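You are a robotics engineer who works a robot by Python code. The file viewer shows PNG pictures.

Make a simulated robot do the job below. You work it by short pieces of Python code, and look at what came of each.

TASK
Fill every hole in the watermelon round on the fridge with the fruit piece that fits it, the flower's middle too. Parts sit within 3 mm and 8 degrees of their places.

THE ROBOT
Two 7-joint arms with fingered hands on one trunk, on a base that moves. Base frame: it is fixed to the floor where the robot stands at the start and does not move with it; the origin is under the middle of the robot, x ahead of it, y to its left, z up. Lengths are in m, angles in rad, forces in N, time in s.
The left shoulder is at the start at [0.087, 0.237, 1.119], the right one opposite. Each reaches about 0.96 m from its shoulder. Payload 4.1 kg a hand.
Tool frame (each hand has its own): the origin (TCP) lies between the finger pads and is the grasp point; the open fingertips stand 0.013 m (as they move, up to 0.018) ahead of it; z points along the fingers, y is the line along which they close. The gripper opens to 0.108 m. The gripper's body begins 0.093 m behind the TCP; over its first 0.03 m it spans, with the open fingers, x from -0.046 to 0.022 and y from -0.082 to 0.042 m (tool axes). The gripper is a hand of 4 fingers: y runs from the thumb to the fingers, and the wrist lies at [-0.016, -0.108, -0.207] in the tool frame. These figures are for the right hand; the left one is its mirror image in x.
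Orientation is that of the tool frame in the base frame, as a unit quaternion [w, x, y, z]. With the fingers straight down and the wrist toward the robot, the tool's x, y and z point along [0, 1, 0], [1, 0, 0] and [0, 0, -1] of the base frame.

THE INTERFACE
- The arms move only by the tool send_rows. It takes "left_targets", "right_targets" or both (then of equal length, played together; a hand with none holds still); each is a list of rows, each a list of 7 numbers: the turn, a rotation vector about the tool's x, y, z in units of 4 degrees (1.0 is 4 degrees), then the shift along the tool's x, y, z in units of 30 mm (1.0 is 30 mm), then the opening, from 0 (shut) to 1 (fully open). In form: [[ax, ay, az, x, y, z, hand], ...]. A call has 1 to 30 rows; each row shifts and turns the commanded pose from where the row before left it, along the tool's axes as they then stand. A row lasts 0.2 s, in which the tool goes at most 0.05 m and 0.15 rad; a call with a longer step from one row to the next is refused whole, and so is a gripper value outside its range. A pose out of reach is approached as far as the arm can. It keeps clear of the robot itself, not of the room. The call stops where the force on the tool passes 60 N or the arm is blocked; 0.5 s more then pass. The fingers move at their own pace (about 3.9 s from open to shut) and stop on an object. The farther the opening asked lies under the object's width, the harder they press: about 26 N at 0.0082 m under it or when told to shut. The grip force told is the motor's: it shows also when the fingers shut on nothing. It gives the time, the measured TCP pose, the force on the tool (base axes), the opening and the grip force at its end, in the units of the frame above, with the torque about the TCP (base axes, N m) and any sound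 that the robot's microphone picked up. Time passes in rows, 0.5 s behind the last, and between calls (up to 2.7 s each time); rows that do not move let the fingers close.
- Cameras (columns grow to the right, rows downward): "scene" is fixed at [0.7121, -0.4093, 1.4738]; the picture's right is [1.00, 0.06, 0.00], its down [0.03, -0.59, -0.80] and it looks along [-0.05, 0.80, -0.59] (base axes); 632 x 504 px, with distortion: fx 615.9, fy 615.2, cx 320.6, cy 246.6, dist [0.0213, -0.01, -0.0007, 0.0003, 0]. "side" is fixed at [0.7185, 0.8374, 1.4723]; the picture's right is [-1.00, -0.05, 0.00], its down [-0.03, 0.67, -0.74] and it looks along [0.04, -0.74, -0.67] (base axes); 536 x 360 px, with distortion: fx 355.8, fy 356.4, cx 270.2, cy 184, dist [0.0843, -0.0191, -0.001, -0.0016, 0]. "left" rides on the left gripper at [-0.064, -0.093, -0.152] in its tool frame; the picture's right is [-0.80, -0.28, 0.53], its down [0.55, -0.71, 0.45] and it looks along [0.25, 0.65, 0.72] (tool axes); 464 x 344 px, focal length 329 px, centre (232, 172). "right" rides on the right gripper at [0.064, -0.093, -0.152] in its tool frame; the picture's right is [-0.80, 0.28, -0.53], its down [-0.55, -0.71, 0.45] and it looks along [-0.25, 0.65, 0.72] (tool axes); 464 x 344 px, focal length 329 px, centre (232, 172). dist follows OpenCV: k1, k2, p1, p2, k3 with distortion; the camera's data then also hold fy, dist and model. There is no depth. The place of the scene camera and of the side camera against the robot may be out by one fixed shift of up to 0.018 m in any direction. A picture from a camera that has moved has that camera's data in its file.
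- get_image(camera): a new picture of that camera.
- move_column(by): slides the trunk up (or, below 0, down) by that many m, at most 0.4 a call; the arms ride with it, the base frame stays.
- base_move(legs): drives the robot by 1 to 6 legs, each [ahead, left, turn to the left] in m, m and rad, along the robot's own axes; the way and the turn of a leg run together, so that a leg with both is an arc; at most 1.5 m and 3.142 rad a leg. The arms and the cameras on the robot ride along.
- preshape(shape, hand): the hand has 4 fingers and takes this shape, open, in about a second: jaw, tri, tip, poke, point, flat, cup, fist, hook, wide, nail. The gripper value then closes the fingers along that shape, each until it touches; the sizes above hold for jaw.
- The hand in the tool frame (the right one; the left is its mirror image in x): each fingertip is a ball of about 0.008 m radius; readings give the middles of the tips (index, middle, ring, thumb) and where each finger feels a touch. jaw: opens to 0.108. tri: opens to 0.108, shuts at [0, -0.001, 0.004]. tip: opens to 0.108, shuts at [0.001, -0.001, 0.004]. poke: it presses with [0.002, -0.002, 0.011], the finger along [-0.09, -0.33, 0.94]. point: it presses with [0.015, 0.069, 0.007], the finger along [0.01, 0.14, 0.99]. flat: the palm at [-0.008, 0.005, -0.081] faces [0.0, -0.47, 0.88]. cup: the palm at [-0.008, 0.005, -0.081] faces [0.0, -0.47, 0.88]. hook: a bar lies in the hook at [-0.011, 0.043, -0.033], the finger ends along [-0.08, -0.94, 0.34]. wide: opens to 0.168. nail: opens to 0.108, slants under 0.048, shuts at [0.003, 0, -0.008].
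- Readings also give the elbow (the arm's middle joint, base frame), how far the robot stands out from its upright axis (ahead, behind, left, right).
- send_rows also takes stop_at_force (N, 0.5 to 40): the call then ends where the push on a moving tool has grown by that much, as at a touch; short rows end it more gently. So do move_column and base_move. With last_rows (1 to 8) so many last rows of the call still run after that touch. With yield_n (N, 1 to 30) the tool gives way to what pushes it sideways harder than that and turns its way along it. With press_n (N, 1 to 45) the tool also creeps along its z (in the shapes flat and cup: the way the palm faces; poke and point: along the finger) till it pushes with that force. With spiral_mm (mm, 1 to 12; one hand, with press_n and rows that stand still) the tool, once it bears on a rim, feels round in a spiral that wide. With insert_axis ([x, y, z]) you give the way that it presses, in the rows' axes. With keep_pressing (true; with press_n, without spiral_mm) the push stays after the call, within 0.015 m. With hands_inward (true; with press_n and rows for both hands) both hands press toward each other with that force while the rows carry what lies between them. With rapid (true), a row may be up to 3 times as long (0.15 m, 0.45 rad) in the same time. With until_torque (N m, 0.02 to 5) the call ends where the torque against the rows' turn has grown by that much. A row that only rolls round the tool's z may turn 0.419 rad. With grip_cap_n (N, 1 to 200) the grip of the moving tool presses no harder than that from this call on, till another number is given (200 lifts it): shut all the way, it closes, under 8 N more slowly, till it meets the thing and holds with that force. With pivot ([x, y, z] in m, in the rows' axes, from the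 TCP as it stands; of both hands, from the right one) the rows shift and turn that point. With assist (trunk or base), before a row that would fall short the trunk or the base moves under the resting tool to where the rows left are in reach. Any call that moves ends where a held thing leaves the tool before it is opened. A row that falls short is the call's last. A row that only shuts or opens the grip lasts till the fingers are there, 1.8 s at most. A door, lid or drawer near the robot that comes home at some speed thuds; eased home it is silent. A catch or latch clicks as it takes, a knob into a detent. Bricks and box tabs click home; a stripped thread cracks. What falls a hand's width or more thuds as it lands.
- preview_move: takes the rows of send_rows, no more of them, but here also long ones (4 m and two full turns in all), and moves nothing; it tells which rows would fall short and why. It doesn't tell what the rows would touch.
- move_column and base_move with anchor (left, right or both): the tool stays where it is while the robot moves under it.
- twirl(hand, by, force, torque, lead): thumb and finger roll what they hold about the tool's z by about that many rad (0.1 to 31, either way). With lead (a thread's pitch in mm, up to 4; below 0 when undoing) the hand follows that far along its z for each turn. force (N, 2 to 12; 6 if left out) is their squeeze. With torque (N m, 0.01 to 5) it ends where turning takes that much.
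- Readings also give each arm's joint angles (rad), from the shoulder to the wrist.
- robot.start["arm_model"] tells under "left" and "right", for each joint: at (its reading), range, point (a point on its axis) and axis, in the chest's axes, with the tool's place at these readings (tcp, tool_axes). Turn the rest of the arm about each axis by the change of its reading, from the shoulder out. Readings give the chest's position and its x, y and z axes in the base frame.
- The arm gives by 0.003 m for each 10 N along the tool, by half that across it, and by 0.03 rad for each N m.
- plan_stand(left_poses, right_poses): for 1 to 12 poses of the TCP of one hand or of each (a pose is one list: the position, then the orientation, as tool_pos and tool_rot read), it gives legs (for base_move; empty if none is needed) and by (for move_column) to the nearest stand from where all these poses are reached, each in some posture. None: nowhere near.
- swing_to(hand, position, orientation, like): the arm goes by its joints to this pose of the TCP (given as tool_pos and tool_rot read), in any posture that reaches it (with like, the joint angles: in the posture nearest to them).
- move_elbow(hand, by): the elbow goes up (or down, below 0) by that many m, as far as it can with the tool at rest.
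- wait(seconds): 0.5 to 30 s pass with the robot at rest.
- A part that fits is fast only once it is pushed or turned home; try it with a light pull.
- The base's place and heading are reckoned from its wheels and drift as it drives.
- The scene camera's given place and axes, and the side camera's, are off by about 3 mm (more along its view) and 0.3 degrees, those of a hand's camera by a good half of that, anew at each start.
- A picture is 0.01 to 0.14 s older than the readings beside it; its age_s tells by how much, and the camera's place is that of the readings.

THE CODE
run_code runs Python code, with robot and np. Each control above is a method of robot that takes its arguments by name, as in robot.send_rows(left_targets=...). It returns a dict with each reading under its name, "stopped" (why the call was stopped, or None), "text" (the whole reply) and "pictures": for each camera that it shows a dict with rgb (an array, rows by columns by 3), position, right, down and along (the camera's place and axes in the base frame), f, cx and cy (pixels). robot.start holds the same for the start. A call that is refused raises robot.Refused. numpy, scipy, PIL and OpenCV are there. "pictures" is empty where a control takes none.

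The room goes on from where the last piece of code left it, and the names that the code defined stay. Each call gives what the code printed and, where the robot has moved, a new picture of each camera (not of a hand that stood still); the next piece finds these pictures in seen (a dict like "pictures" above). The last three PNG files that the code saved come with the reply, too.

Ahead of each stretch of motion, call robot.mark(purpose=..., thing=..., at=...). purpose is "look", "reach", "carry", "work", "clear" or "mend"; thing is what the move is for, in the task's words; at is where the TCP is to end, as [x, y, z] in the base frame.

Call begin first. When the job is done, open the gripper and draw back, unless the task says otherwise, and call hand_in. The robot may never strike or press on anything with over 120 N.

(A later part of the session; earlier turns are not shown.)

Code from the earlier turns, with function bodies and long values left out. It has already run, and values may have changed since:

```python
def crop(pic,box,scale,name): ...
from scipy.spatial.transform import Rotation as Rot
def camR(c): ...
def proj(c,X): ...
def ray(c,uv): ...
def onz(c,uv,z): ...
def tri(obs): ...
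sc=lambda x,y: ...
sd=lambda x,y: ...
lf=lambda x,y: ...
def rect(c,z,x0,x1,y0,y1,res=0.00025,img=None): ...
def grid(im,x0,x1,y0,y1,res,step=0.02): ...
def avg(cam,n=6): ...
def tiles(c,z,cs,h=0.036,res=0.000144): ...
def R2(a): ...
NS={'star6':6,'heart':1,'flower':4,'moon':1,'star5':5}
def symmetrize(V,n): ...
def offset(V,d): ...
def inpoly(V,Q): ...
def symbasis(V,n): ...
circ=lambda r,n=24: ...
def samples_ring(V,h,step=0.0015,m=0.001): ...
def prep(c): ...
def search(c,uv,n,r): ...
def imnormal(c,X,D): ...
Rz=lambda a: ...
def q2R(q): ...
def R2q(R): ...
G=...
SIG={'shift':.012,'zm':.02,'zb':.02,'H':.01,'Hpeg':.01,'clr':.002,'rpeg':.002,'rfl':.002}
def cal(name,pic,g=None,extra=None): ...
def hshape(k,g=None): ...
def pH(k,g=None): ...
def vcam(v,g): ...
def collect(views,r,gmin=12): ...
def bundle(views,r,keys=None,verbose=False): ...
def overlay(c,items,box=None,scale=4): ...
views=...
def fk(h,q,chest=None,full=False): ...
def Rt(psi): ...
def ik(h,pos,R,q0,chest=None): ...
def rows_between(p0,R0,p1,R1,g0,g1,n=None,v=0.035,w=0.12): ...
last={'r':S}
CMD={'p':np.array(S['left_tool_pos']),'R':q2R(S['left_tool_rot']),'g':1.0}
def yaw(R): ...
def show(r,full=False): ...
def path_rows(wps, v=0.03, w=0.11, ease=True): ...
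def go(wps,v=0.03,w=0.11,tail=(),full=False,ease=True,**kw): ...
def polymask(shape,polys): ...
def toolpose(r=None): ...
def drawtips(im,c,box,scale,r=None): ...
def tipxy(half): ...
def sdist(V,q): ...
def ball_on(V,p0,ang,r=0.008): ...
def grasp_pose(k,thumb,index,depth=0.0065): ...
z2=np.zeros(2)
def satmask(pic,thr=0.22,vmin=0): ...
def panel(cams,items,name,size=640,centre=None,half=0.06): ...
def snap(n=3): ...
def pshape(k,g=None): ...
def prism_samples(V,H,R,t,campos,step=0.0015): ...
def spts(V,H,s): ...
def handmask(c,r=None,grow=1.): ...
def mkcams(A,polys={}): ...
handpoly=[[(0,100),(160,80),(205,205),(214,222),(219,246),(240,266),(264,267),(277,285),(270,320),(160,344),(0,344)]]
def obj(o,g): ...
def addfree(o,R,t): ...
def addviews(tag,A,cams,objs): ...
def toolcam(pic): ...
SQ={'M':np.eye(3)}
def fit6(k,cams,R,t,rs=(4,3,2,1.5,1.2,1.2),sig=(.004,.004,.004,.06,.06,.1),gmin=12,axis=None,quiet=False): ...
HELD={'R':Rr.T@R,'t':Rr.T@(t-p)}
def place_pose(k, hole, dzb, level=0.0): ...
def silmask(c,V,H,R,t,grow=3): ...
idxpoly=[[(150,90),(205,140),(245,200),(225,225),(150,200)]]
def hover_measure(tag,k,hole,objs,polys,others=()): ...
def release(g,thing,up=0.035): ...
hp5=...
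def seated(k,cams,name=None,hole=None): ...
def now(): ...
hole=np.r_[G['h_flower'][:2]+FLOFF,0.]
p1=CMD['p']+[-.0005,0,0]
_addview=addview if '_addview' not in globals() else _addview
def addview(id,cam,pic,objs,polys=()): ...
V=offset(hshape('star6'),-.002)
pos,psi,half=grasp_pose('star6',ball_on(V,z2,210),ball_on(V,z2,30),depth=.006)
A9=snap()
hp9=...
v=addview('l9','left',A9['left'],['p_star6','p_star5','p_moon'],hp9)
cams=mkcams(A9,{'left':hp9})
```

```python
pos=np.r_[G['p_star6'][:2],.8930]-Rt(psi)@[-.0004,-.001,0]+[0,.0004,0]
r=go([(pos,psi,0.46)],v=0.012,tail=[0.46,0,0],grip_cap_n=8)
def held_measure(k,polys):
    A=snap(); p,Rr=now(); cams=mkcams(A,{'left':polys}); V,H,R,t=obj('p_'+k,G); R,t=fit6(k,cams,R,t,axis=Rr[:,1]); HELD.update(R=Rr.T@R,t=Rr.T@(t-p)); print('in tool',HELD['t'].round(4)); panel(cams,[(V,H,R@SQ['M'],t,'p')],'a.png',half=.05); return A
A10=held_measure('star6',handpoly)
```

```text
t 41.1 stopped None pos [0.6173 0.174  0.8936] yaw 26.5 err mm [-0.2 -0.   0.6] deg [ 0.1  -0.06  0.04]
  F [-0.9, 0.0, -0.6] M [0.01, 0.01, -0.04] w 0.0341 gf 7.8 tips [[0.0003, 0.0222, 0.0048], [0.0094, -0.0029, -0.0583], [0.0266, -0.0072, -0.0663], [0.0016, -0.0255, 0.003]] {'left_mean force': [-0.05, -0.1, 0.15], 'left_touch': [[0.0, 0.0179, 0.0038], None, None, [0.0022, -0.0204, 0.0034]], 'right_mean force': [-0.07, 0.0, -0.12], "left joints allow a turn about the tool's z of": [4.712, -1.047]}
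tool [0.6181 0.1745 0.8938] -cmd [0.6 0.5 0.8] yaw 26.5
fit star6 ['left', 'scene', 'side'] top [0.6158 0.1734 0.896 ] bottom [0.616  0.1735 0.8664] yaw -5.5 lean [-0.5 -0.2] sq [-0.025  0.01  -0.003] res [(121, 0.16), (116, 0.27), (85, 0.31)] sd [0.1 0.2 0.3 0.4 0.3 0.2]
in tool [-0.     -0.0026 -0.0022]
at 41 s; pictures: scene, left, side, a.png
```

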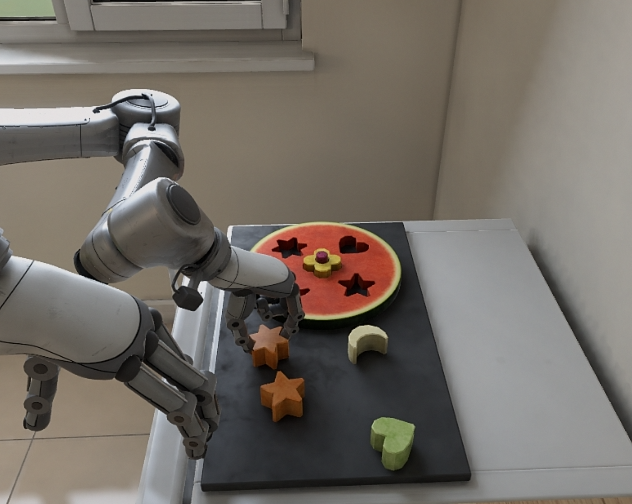

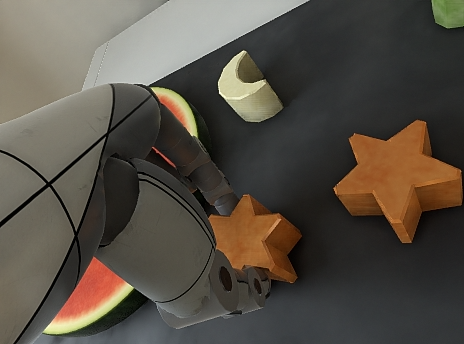

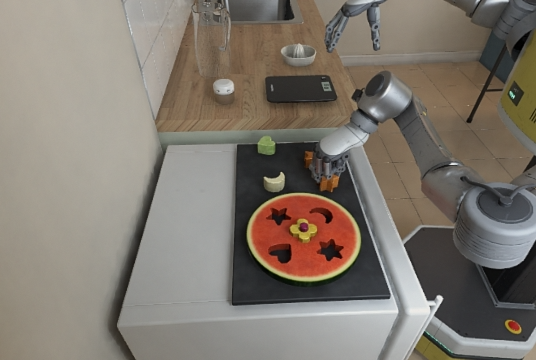

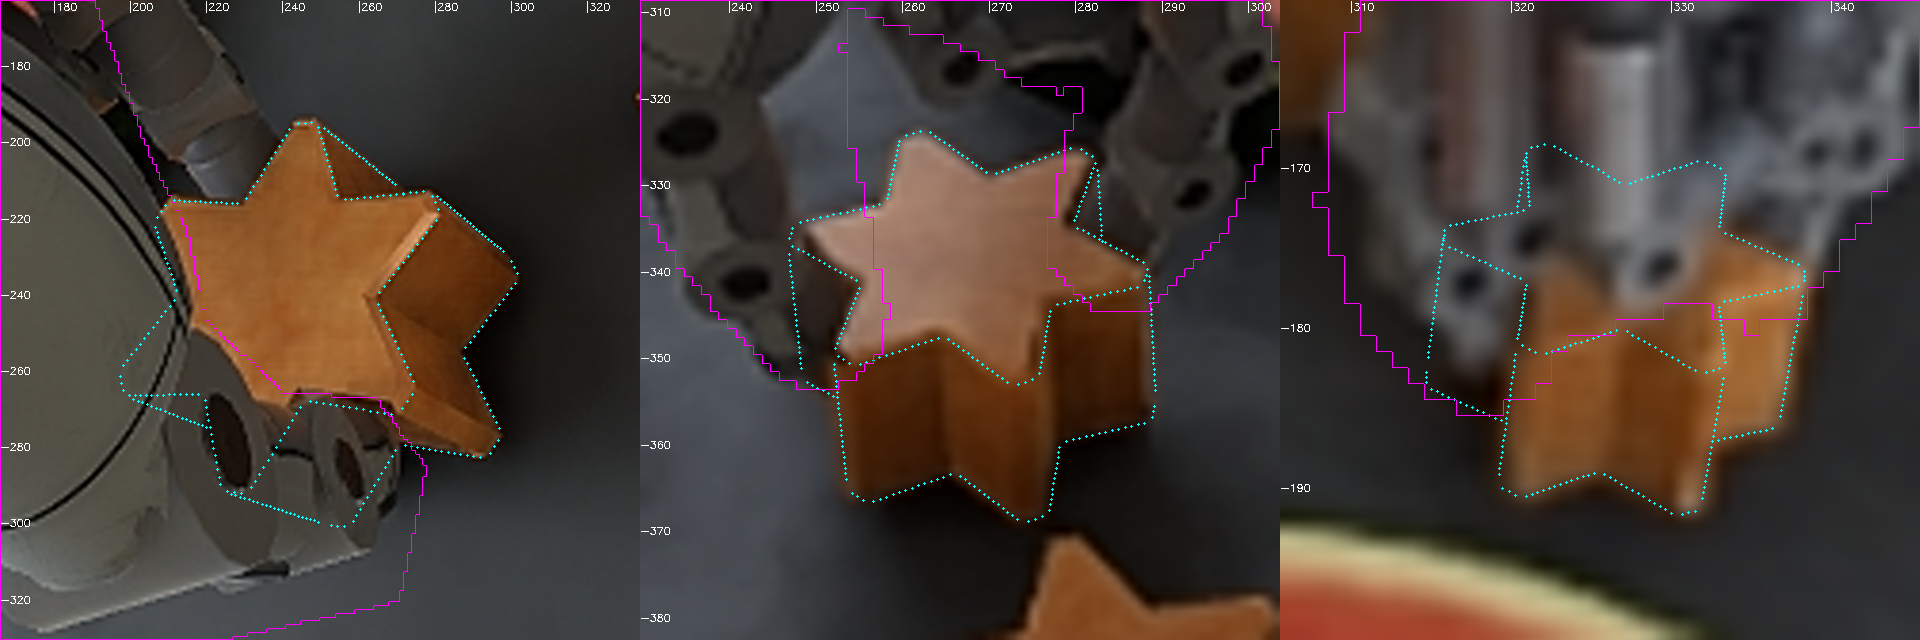

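```python
HELD['t']=np.array([-.0002,-.002,-.0023])
pp,Rp=place_pose('star6',G['h_star6'],0.006); print(pp,yaw(Rp)); pp+=[0,.0004,-.0004]
robot.mark(purpose='carry',thing="six-pointed star piece",at=(pp-[0,0,.02]).tolist())
p0=CMD['p'].copy()
r=go([(p0+[0,0,.046],CMD['R'],0),(np.r_[pp[:2],p0[2]+.046],Rp,0),(pp,Rp,0)],v=0.02)
def seat_obj(k):
    h=G['h_'+k] if k!='peg' else G['h_flower']; return (pshape(k),pH(k)-.0183,Rz(h[2]),np.r_[h[:2],G['zb']+pH(k)])
def hover_measure(tag,k,hole,objs,polys,others=(),A=None,rs=(2.5,2,1.5,1.2,1.2)):
    A=A or snap(); p,Rr=toolcam(A['left']); R=Rr@HELD['R'];t=p+Rr@HELD['t'];V=pshape(k);H=pH(k)
    v=addview('l'+tag,'left',A['left'],objs,polys+idxpoly); c=vcam(v,G); v['mask']&=silmask(c,V,H,R,t,4)
    for o in others: v['mask']&=silmask(c,*o,3)
    for r in (3,2,1.5,1.2): bundle(views,r)
    print('view corr',G['v_l'+tag].round(4),'cam',G['cam_left'].round(4),'zm',G['zm'],'tool-cmd',((p-CMD['p'])*1e3).round(1))
    cams=mkcams(A,{'left':polys}); cams[0]=('left',vcam(v,G),cams[0][2])
    fit6(k,cams[1:],R,t,rs=rs,axis=Rr[:,1]); R,t=fit6(k,cams,R,t,rs=rs,axis=Rr[:,1])
    h=G[hole]; b=t-R[:,2]*H
    dy=(np.degrees(np.arctan2(R[1,0],R[0,0])-h[2])+180/NS[k])%(360/NS[k])-180/NS[k]
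    print('hole',h.round(4),'bottom-hole mm',((b-np.r_[h[:2],G['zm']])*1e3).round(1),'dyaw %.1f'%dy)
    HELD.update(R=Rr.T@R,t=Rr.T@(t-p)); print('held',HELD['t'].round(4))
    panel(cams,[(V,H,R@SQ['M'],t,'p'),obj(hole,G)+('h',)],'a.png',half=.05)
    return A,cams,R,t
A11,cams,R,t=hover_measure('11','star6','h_star6',['h_star6','h_heart','h_star5'],handpoly,[seat_obj('flower'),seat_obj('peg')])
```

```text
[0.62411506 0.39024538 0.91739889] 49.98331480672418
t 45.6 stopped None pos [0.6236 0.3902 0.9171] yaw 50.0 err mm [-0.5 -0.4  0.1] deg [ 0.36 -0.01  0.03]
  F [0.0, -0.6, -0.2] M [-0.03, -0.05, -0.04] w 0.0335 gf 8.5 tips [[0.0003, 0.0222, 0.0048], [0.0094, -0.0021, -0.0642], [0.0268, -0.0038, -0.0711], [0.0016, -0.0255, 0.003]] {'left_touch': [[0.0001, 0.0181, 0.0038], None, None, [0.0021, -0.0205, 0.0028]], "left joints allow a turn about the tool's z of": [4.538, -1.222]}
view corr [-0.0001  0.0001 -0.0003  0.0001  0.0002 -0.0001] cam [-0.0007  0.0008 -0.001   0.0022 -0.0035  0.0018] zm [0.88408729] tool-cmd [-0.2 -0.6  0. ]
fit star6 ['scene', 'side'] top [0.622  0.3882 0.9187] bottom [0.6223 0.3883 0.8891] yaw 18.2 lean [-0.6 -0.3] sq [-0.03   0.006  0.003] res [(116, 0.11), (43, 0.12)] sd [0.3 0.3 0.4 0.9 0.7 0.6]
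fit star6 ['left', 'scene', 'side'] top [0.6221 0.3885 0.919 ] bottom [0.6224 0.389  0.8894] yaw 17.9 lean [-0.5 -1. ] sq [-0.021  0.003  0.007] res [(119, 0.12), (116, 0.2), (43, 0.17)] sd [0.1 0.2 0.3 0.4 0.3 0.2]
hole [0.6233 0.3889 0.3128] bottom-hole mm [-0.9  0.   5.3] dyaw 0.0
held [ 0.0003 -0.0023 -0.0019]
at 46 s; pictures: scene, left, side, a.png
```

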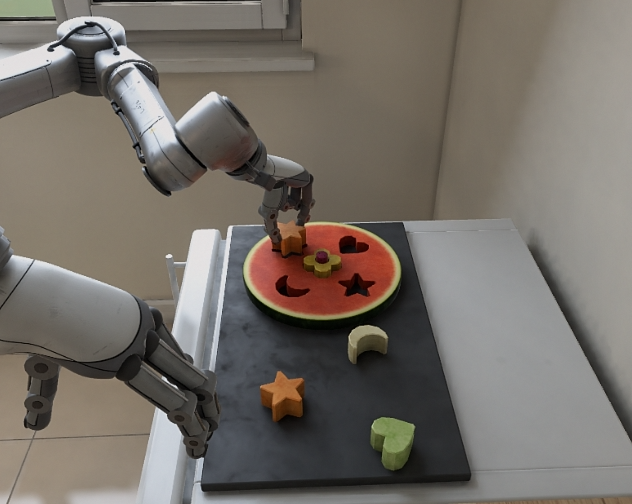

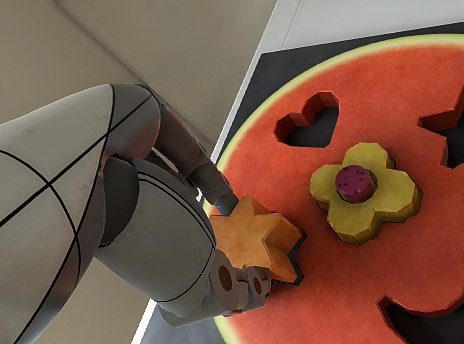

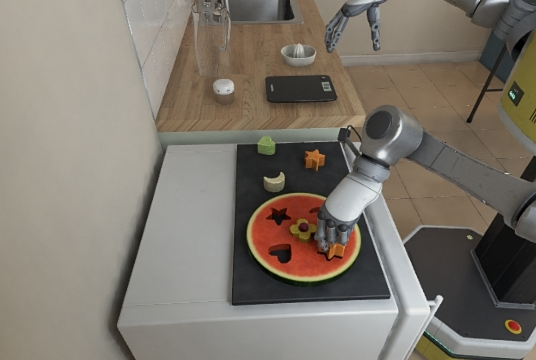

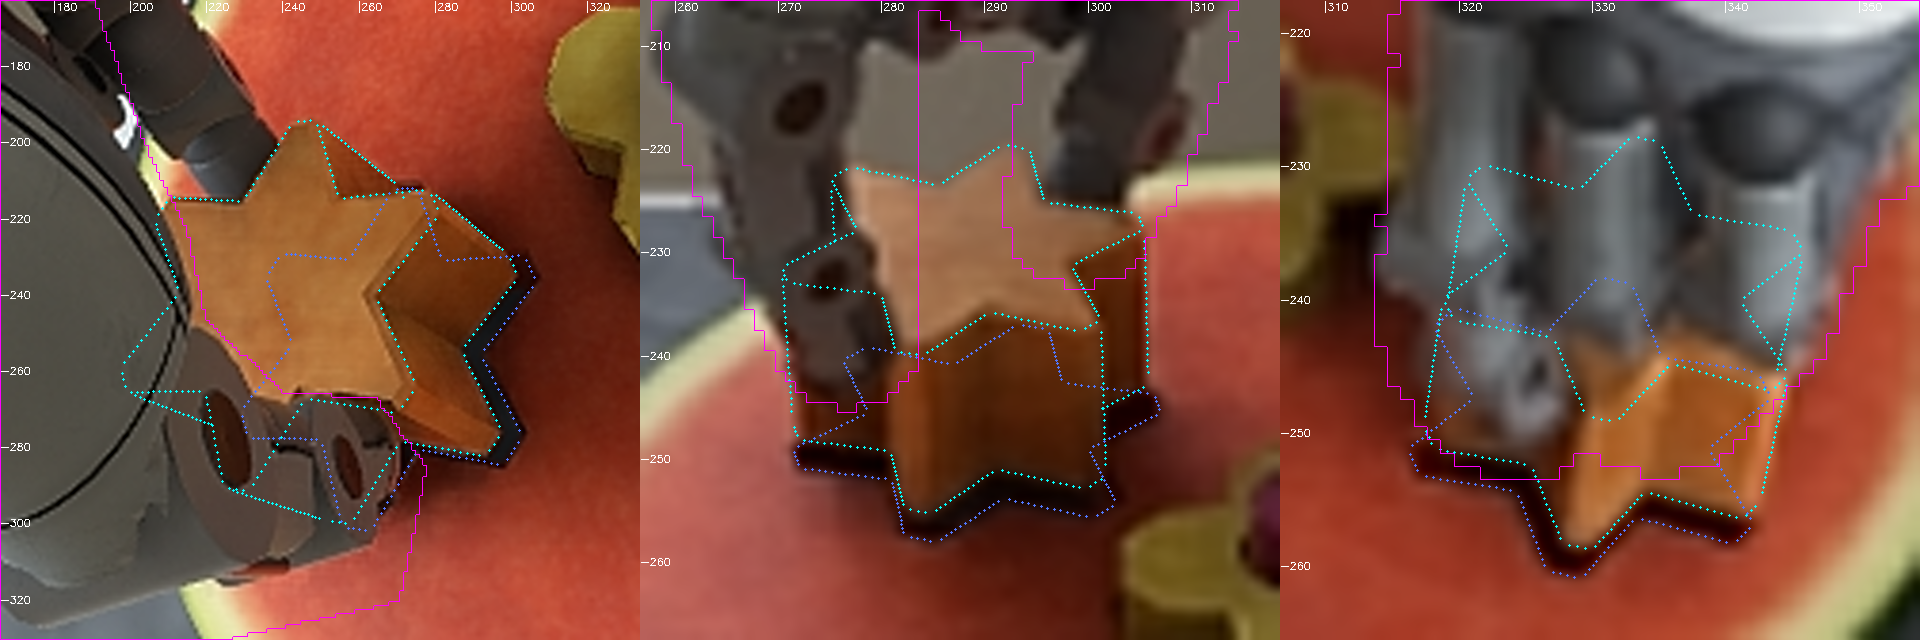

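```python
p1=CMD['p']+[.0010,.0002,0]
r=go([(p1-[0,0,.002],CMD['R'],0),(p1-[0,0,.019],CMD['R'],0)],v=0.002,stop_at_force=2.5)
now()
```

```text
t 48.5 stopped None pos [0.6239 0.3901 0.9004] yaw 50.0 err mm [-1.2 -0.7  2.4] deg [ 0.36 -0.01  0.03]
  F [0.6, 0.5, 0.0] M [0.01, 0.01, 0.0] w 0.0338 gf 7.4 tips [[0.0003, 0.0222, 0.0048], [0.0094, -0.0021, -0.0642], [0.0268, -0.0038, -0.0711], [0.0016, -0.0255, 0.003]] {'left_touch': [[0.0009, 0.0183, 0.0037], None, None, [0.0016, -0.02, 0.0032]], "left joints allow a turn about the tool's z of": [4.538, -1.222]}
tool [0.6233 0.3909 0.8994] -cmd [-1.9  0.1  1.4] yaw 50.0
at 48 s; pictures: scene, left, side
```

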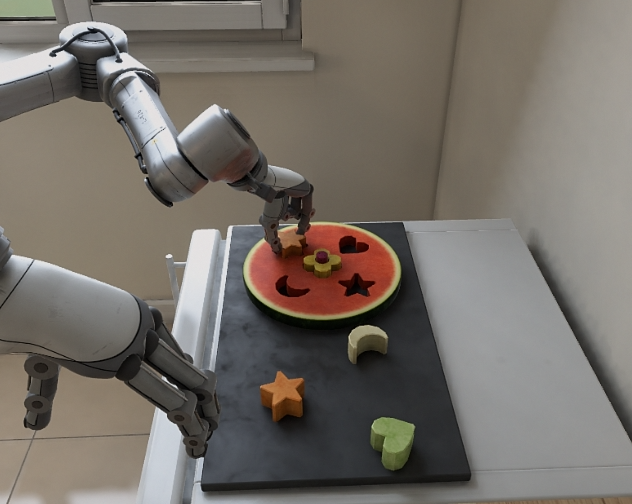

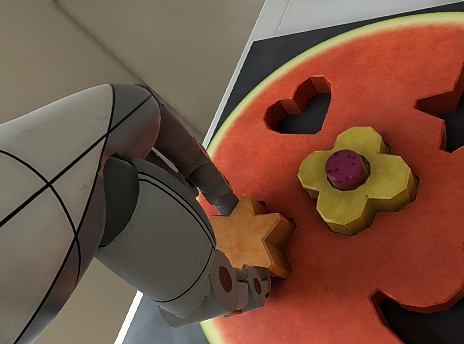

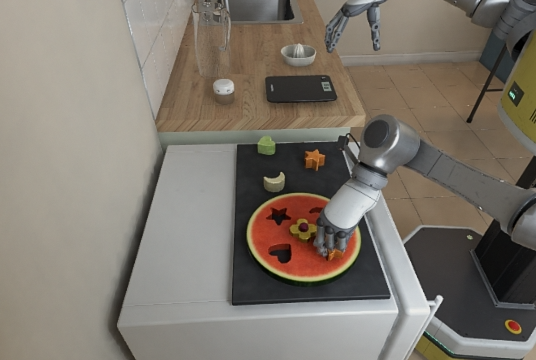

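```python
release(0.44,"six-pointed star piece")
V=offset(hshape('star5'),-.002)
tb,ib=ball_on(V,z2,36),ball_on(V,z2,252)
def grasp2(k,tb,ib,z=.8930):
    pos,psi,half=grasp_pose(k,tb,ib); x,y,a=G['p_'+k]
    return np.r_[R2(a)@(tb+ib)/2+[x,y],z]-Rt(psi)@[np.interp(half,[.015,.026],[-.0008,0]),-.0012,0],psi,half
pos,psi,half=grasp2('star5',tb,ib); print(pos,psi,half)
if last['r']['left_grip_width']>0.043:
    robot.mark(purpose='reach',thing="five-pointed star piece",at=pos.tolist())
    r=go([(CMD['p']+[0,0,.042],CMD['R'],.44),(np.r_[pos[:2]+[0,.0005],.94],psi,.44),(np.r_[pos[:2]+[0,.0005],.922],psi,.44)],v=0.024)
    A12=snap(); p,Rr=now(); cams=mkcams(A12,{'left':hp9}); panel(cams,[obj('p_star5',G)+('p',)],'a.png',half=.05); seated('star6',cams[1:],'b.png')
```

```text
t 50.0 stopped None pos [0.6239 0.39   0.9005] yaw 50.0 err mm [-1.2 -0.8  2.5] deg [ 0.36 -0.01  0.03]
  F [-0.2, -1.1, 0.6] M [-0.01, 0.0, 0.02] w 0.0474 gf 0.1 tips [[-0.0001, 0.0305, 0.0043], [0.0083, -0.0044, -0.0517], [0.0269, -0.0083, -0.0599], [0.0024, -0.0322, 0.0029]] {'left_mean force': [0.01, 0.15, -0.22], 'right_mean force': [-0.12, -0.06, -0.2], "left joints allow a turn about the tool's z of": [4.538, -1.222]}
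[0.64827954 0.0988276  0.893     ] -16.301657194120494 0.021684088571528495
t 54.4 stopped None pos [0.6497 0.0994 0.9217] yaw -16.0 err mm [ 1.4  0.1 -0.3] deg [0.09 0.07 0.29]
  F [0.4, -0.2, 0.3] M [0.0, -0.01, 0.03] w 0.0474 gf 0.1 tips [[-0.0001, 0.0305, 0.0043], [0.0082, -0.0042, -0.0509], [0.0269, -0.0083, -0.0599], [0.0024, -0.0322, 0.0029]] {"left joints allow a turn about the tool's z of": [3.84, -1.92]}
tool [0.6495 0.1007 0.9222] -cmd [1.3 1.4 0.2] yaw -16.0
seated star6 off mm [-1.2 -0.4 -0.5] dyaw 0.7 lean [-1.8  0.7]
at 54 s; pictures: scene, left, side, a.png, b.png
```

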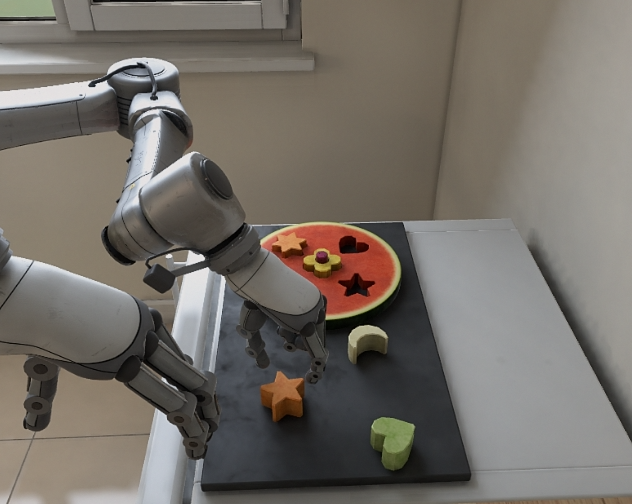

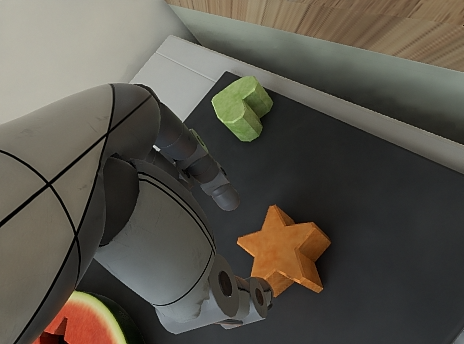

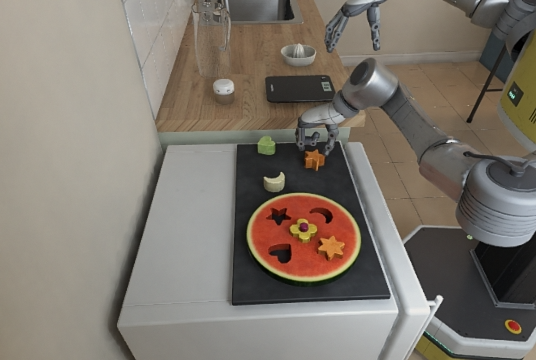

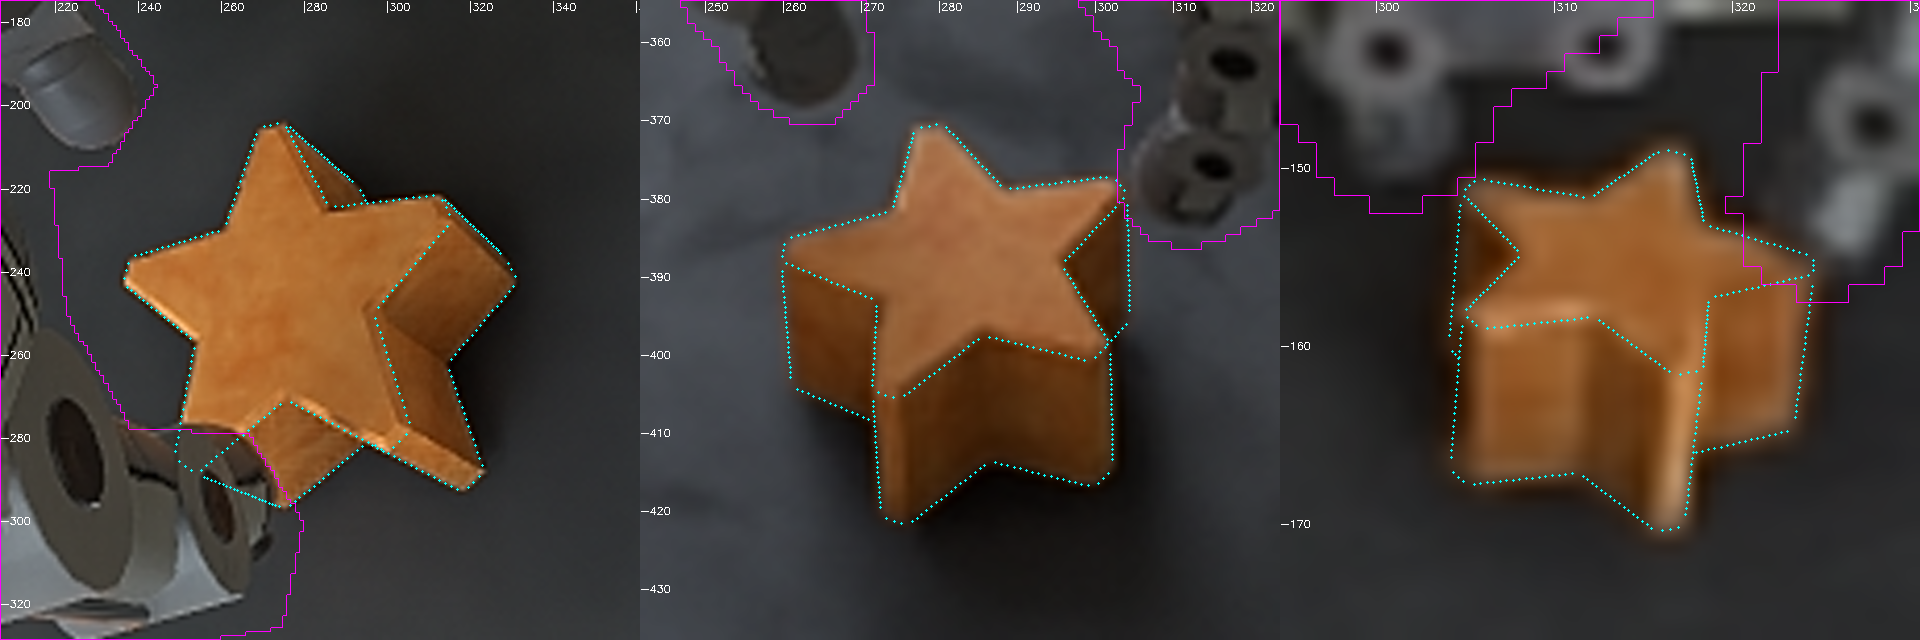

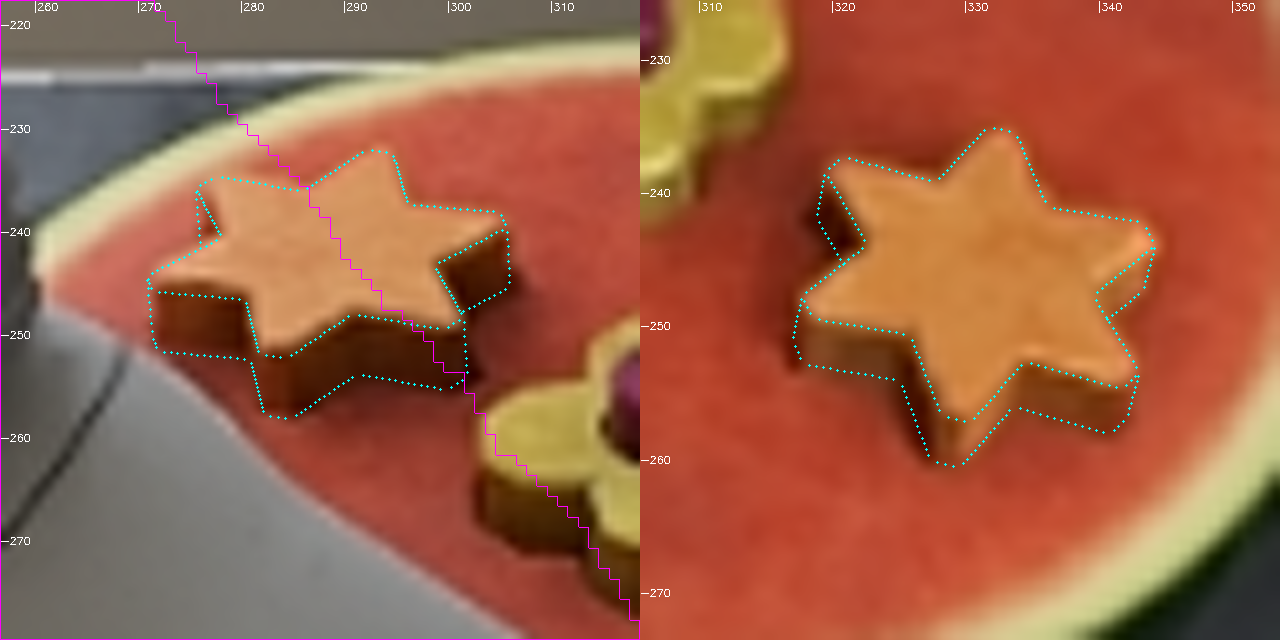

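```python
r=go([(pos-[.0008,.0005,0],psi,0.41)],v=0.012,tail=[0.41,0,0],grip_cap_n=8)
hp13=[[(0,100),(160,80),(205,205),(214,222),(219,246),(240,262),(264,261),(276,280),(270,320),(160,344),(0,344)]]
A13=held_measure('star5',hp13)
```

```text
t 57.4 stopped None pos [0.6475 0.098  0.8932] yaw -16.0 err mm [ 0.  -0.3  0.2] deg [0.09 0.07 0.29]
  F [-0.5, 0.5, 0.0] M [0.0, -0.01, -0.01] w 0.0282 gf 3.5 tips [[-0.0002, 0.0191, 0.0037], [0.0092, -0.0042, -0.0591], [0.0266, -0.0071, -0.0666], [0.0007, -0.0222, 0.0029]] {'left_mean force': [-0.05, -0.01, 0.19], 'left_touch': [[0.0004, 0.0132, 0.0044], None, None, [0.0016, -0.0172, 0.003]], 'right_mean force': [0.12, 0.13, 0.03], "left joints allow a turn about the tool's z of": [3.84, -1.92]}
tool [0.6479 0.0988 0.8947] -cmd [0.5 0.4 1.7] yaw -16.0
fit star5 ['left', 'scene', 'side'] top [0.6436 0.0917 0.8965] bottom [0.6436 0.0919 0.8669] yaw 108.2 lean [ 0.1 -0.5] sq [-0.016 -0.002 -0.002] res [(146, 0.11), (142, 0.12), (81, 0.46)] sd [0.1 0.1 0.2 0.3 0.3 0.2]
in tool [-0.008  -0.0022 -0.0019]
at 57 s; pictures: scene, left, side, a.png
```

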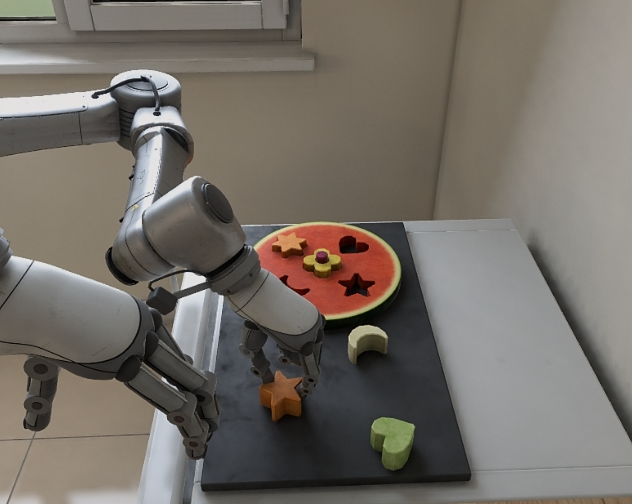

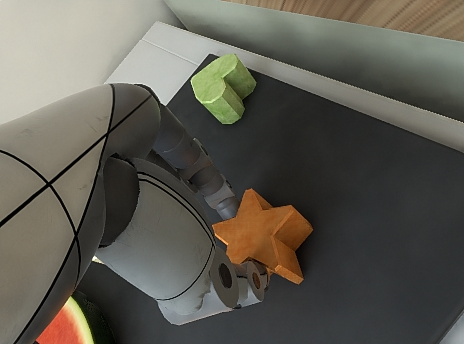

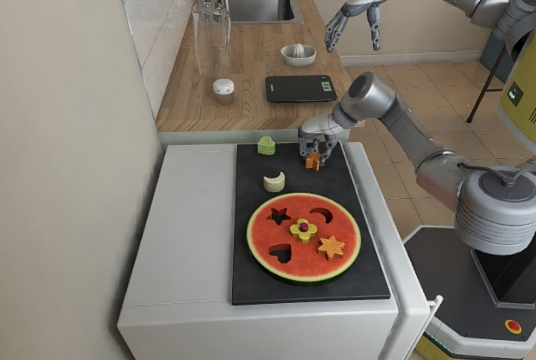

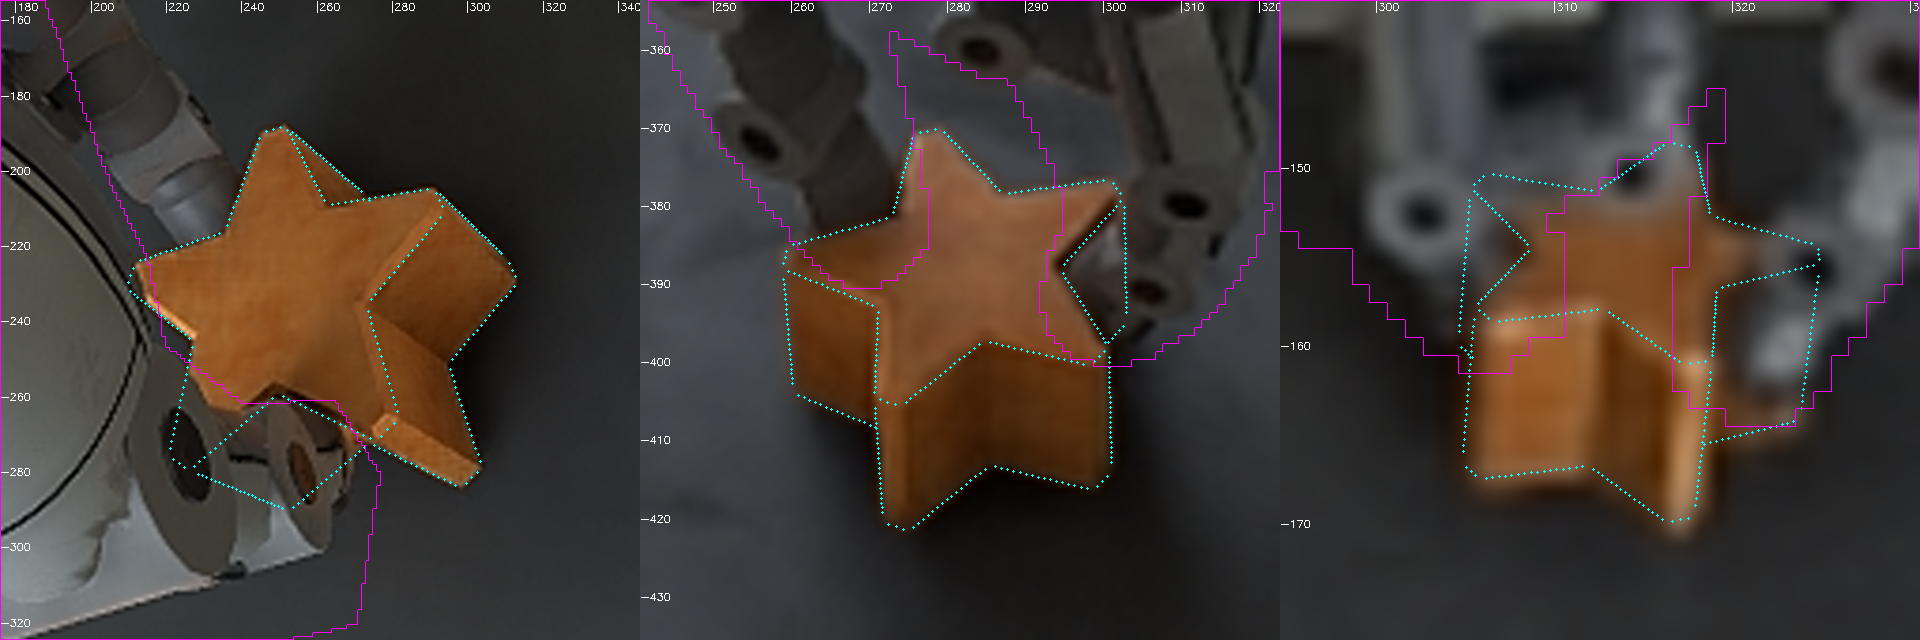

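```python
pp,Rp=place_pose('star5',G['h_star5'],0.006); print(pp,yaw(Rp)); pp+=[-.0003,.0004,-.0008]
robot.mark(purpose='carry',thing="five-pointed star piece",at=(pp-[0,0,.02]).tolist())
p0=CMD['p'].copy()
r=go([(p0+[0,0,.048],CMD['R'],0),(np.r_[pp[:2],p0[2]+.048],Rp,0),(pp,Rp,0)],v=0.02)
A14,cams,R,t=hover_measure('14','star5','h_star5',['h_star5','h_moon','p_moon'],hp13,[seat_obj('flower'),seat_obj('peg')])
```

```text
[0.73729426 0.30642529 0.91781356] -32.50016813521656
t 62.0 stopped None pos [0.7368 0.3072 0.9186] yaw -32.1 err mm [-0.2  0.4  1.6] deg [ 0.06 -0.1   0.4 ]
  F [0.2, -0.2, 0.8] M [-0.01, 0.03, 0.0] w 0.0278 gf 4.0 tips [[-0.0002, 0.0191, 0.0037], [0.0088, -0.0024, -0.0588], [0.0267, -0.0062, -0.0669], [0.0007, -0.0222, 0.0029]] {'left_touch': [[0.0006, 0.014, 0.004], None, None, [0.0009, -0.0166, 0.0029]], "left joints allow a turn about the tool's z of": [1.396, -3.142]}
view corr [ 0.0003 -0.0002 -0.0014 -0.0007 -0.0008  0.    ] cam [-0.0006  0.0007 -0.0011  0.0021 -0.0036  0.0017] zm [0.88389575] tool-cmd [0.4 1.1 0.4]
fit star5 ['scene', 'side'] top [0.7301 0.3012 0.9197] bottom [0.7307 0.3022 0.8901] yaw 92.1 lean [-1.3 -1.8] sq [0.002 0.006 0.004] res [(128, 0.14), (92, 0.18)] sd [0.2 0.3 0.4 0.9 0.6 0.5]
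fit star5 ['left', 'scene', 'side'] top [0.7301 0.3017 0.9193] bottom [0.7308 0.3029 0.8897] yaw 92.1 lean [-1.3 -2.4] sq [-0.009 -0.004  0.001] res [(145, 0.18), (130, 0.22), (93, 0.19)] sd [0.1 0.1 0.2 0.3 0.3 0.2]
hole [0.7314 0.301  1.6006] bottom-hole mm [-0.5  2.   5.8] dyaw 0.3
held [-0.0091 -0.0029 -0.0018]
at 62 s; pictures: scene, left, side, a.png
```

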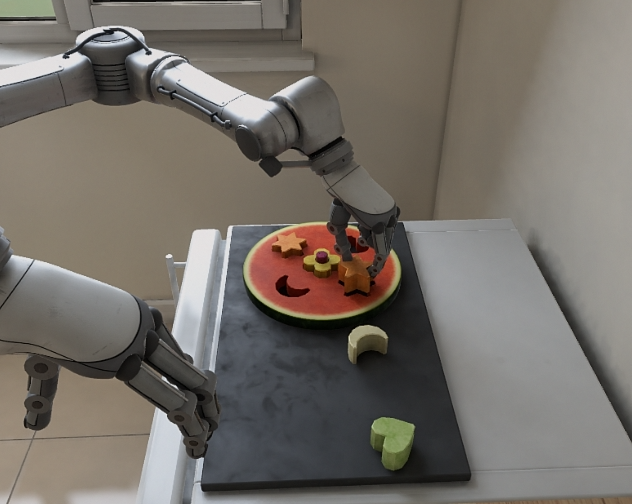

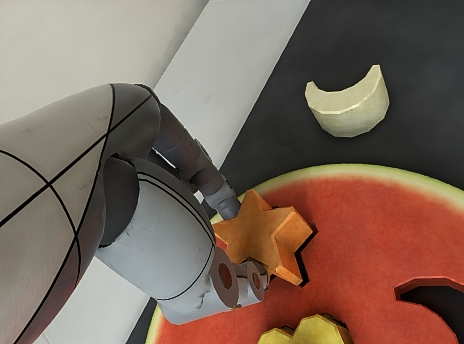

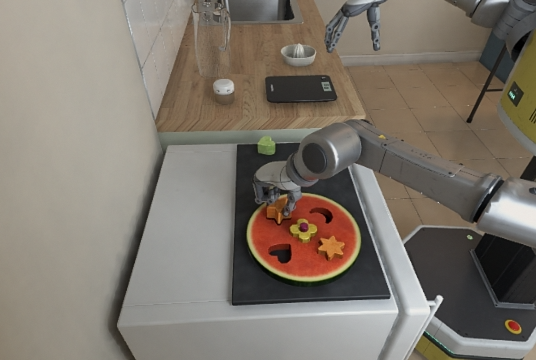

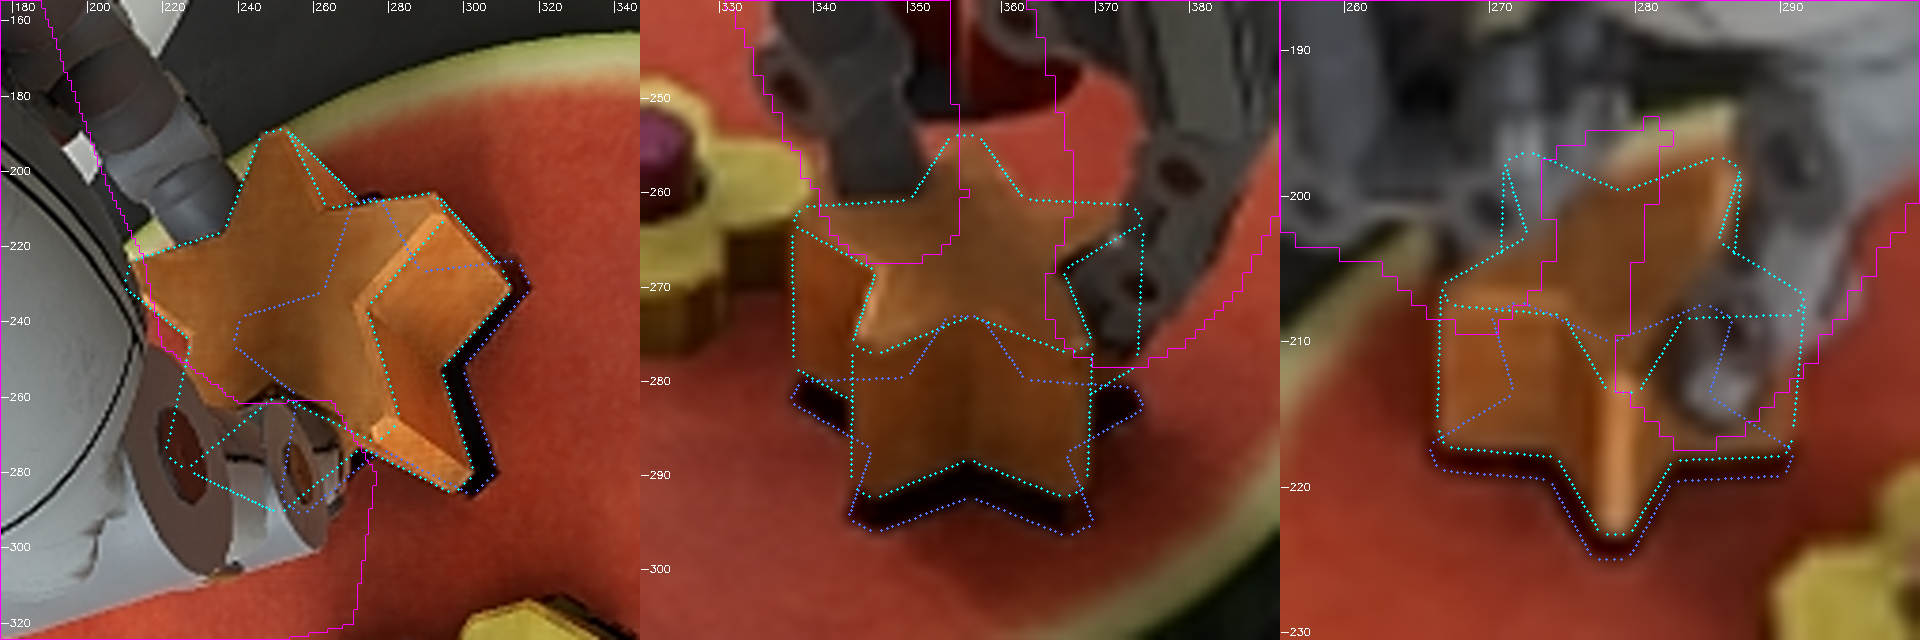

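```python
def corrected(k,R,t,dxy,dyaw=0.,level=1.):
    b=t-R[:,2]*pH(k); D=Rz(np.radians(dyaw))@Rot.from_rotvec(level*np.cross(R[:,2],[0,0,1])).as_matrix()
    return b+D@(CMD['p']-b)+np.r_[dxy,0],D@CMD['R']
p1,R1=corrected('star5',R,t,[.0007,-.0017],-.3,1.)
r=go([(p1-[0,0,.002],R1,0),(p1-[0,0,.0195],R1,0)],v=0.002,w=0.02,stop_at_force=2.5)
now()
```

```text
t 65.1 stopped None pos [0.7382 0.3067 0.8986] yaw -32.5 err mm [-0.1  0.5  1.4] deg [ 0.16 -0.06  0.34]
  F [-0.9, -0.3, -0.7] M [0.0, -0.01, 0.0] w 0.0278 gf 4.3 tips [[-0.0007, 0.0189, 0.0039], [0.0094, -0.0032, -0.0611], [0.0275, -0.0054, -0.0689], [0.0007, -0.0222, 0.0029]] {'left_touch': [[-0.0005, 0.0141, 0.0042], None, None, [0.0009, -0.0161, 0.0036]], "left joints allow a turn about the tool's z of": [1.396, -2.967]}
tool [0.7397 0.3057 0.8987] -cmd [ 1.3 -0.6  1.5] yaw -32.5
at 65 s; pictures: scene, left, side
```

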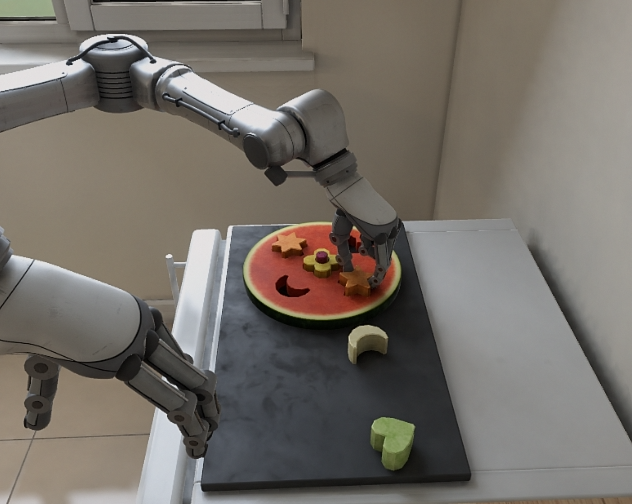

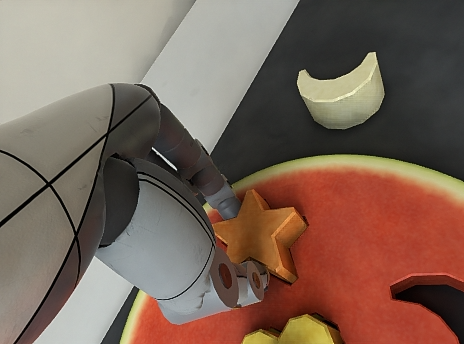

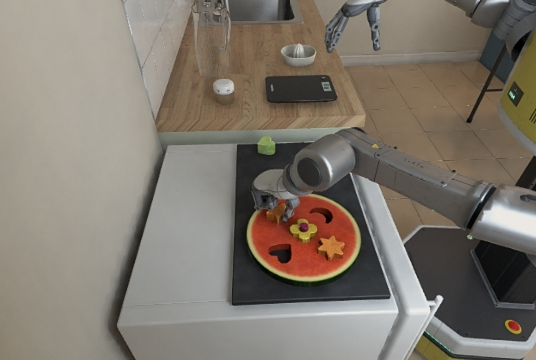

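```python
release(0.39,"five-pointed star piece")
V=offset(hshape('moon'),-.002)
tb,ib=ball_on(V,z2,180),ball_on(V,z2,0)
pos,psi,half=grasp2('moon',tb,ib); print(pos,psi,half,tb,ib)
if last['r']['left_grip_width']>0.038:
    robot.mark(purpose='reach',thing="moon piece",at=pos.tolist())
    r=go([(CMD['p']+[0,0,.035],CMD['R'],.39),(np.r_[pos[:2],.935],psi,.34),(np.r_[pos[:2],.921],psi,.34)],v=0.02)
    A15=snap(); p,Rr=now(); cams=mkcams(A15,{'left':hp5}); panel(cams,[obj('p_moon',G)+('p',)],'a.png',half=.05); seated('star5',cams[1:],'b.png')
```

```text
t 66.6 stopped None pos [0.7385 0.3061 0.8987] yaw -32.5 err mm [ 0.2 -0.1  1.5] deg [ 0.16 -0.06  0.34]
  F [-0.2, 0.5, -0.2] M [-0.01, 0.0, 0.03] w 0.0404 gf 0.0 tips [[0.0, 0.029, 0.0035], [0.0086, -0.004, -0.052], [0.0276, -0.0065, -0.0594], [0.002, -0.0299, 0.0032]] {'left_mean force': [-0.12, -0.05, -0.45], 'right_mean force': [0.0, -0.11, 0.03], "left joints allow a turn about the tool's z of": [1.396, -2.967]}
[0.74072529 0.19511836 0.893     ] -61.85418528910189 0.01634999999999874 [-2.27000000e-02  2.77994823e-18] [0.01 0.  ]
t 69.1 stopped None pos [0.7412 0.1937 0.9209] yaw -61.8 err mm [ 0.5 -1.4 -0.1] deg [-0.06 -0.25  0.09]
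  F [0.1, 0.8, 0.0] M [0.0, 0.0, -0.05] w 0.0362 gf 0.1 tips [[0.0006, 0.026, 0.0043], [0.0093, -0.0036, -0.0502], [0.0276, -0.0065, -0.0594], [0.0019, -0.0273, 0.0031]] {"left joints allow a turn about the tool's z of": [1.047, -3.316]}
tool [0.7407 0.1952 0.9237] -cmd [-0.1  0.1  2.7] yaw -61.6
seated star5 off mm [ 1.2  0.1 -0.1] dyaw 0.9 lean [-1.7  0.1]
at 69 s; pictures: scene, left, side, a.png, b.png
```

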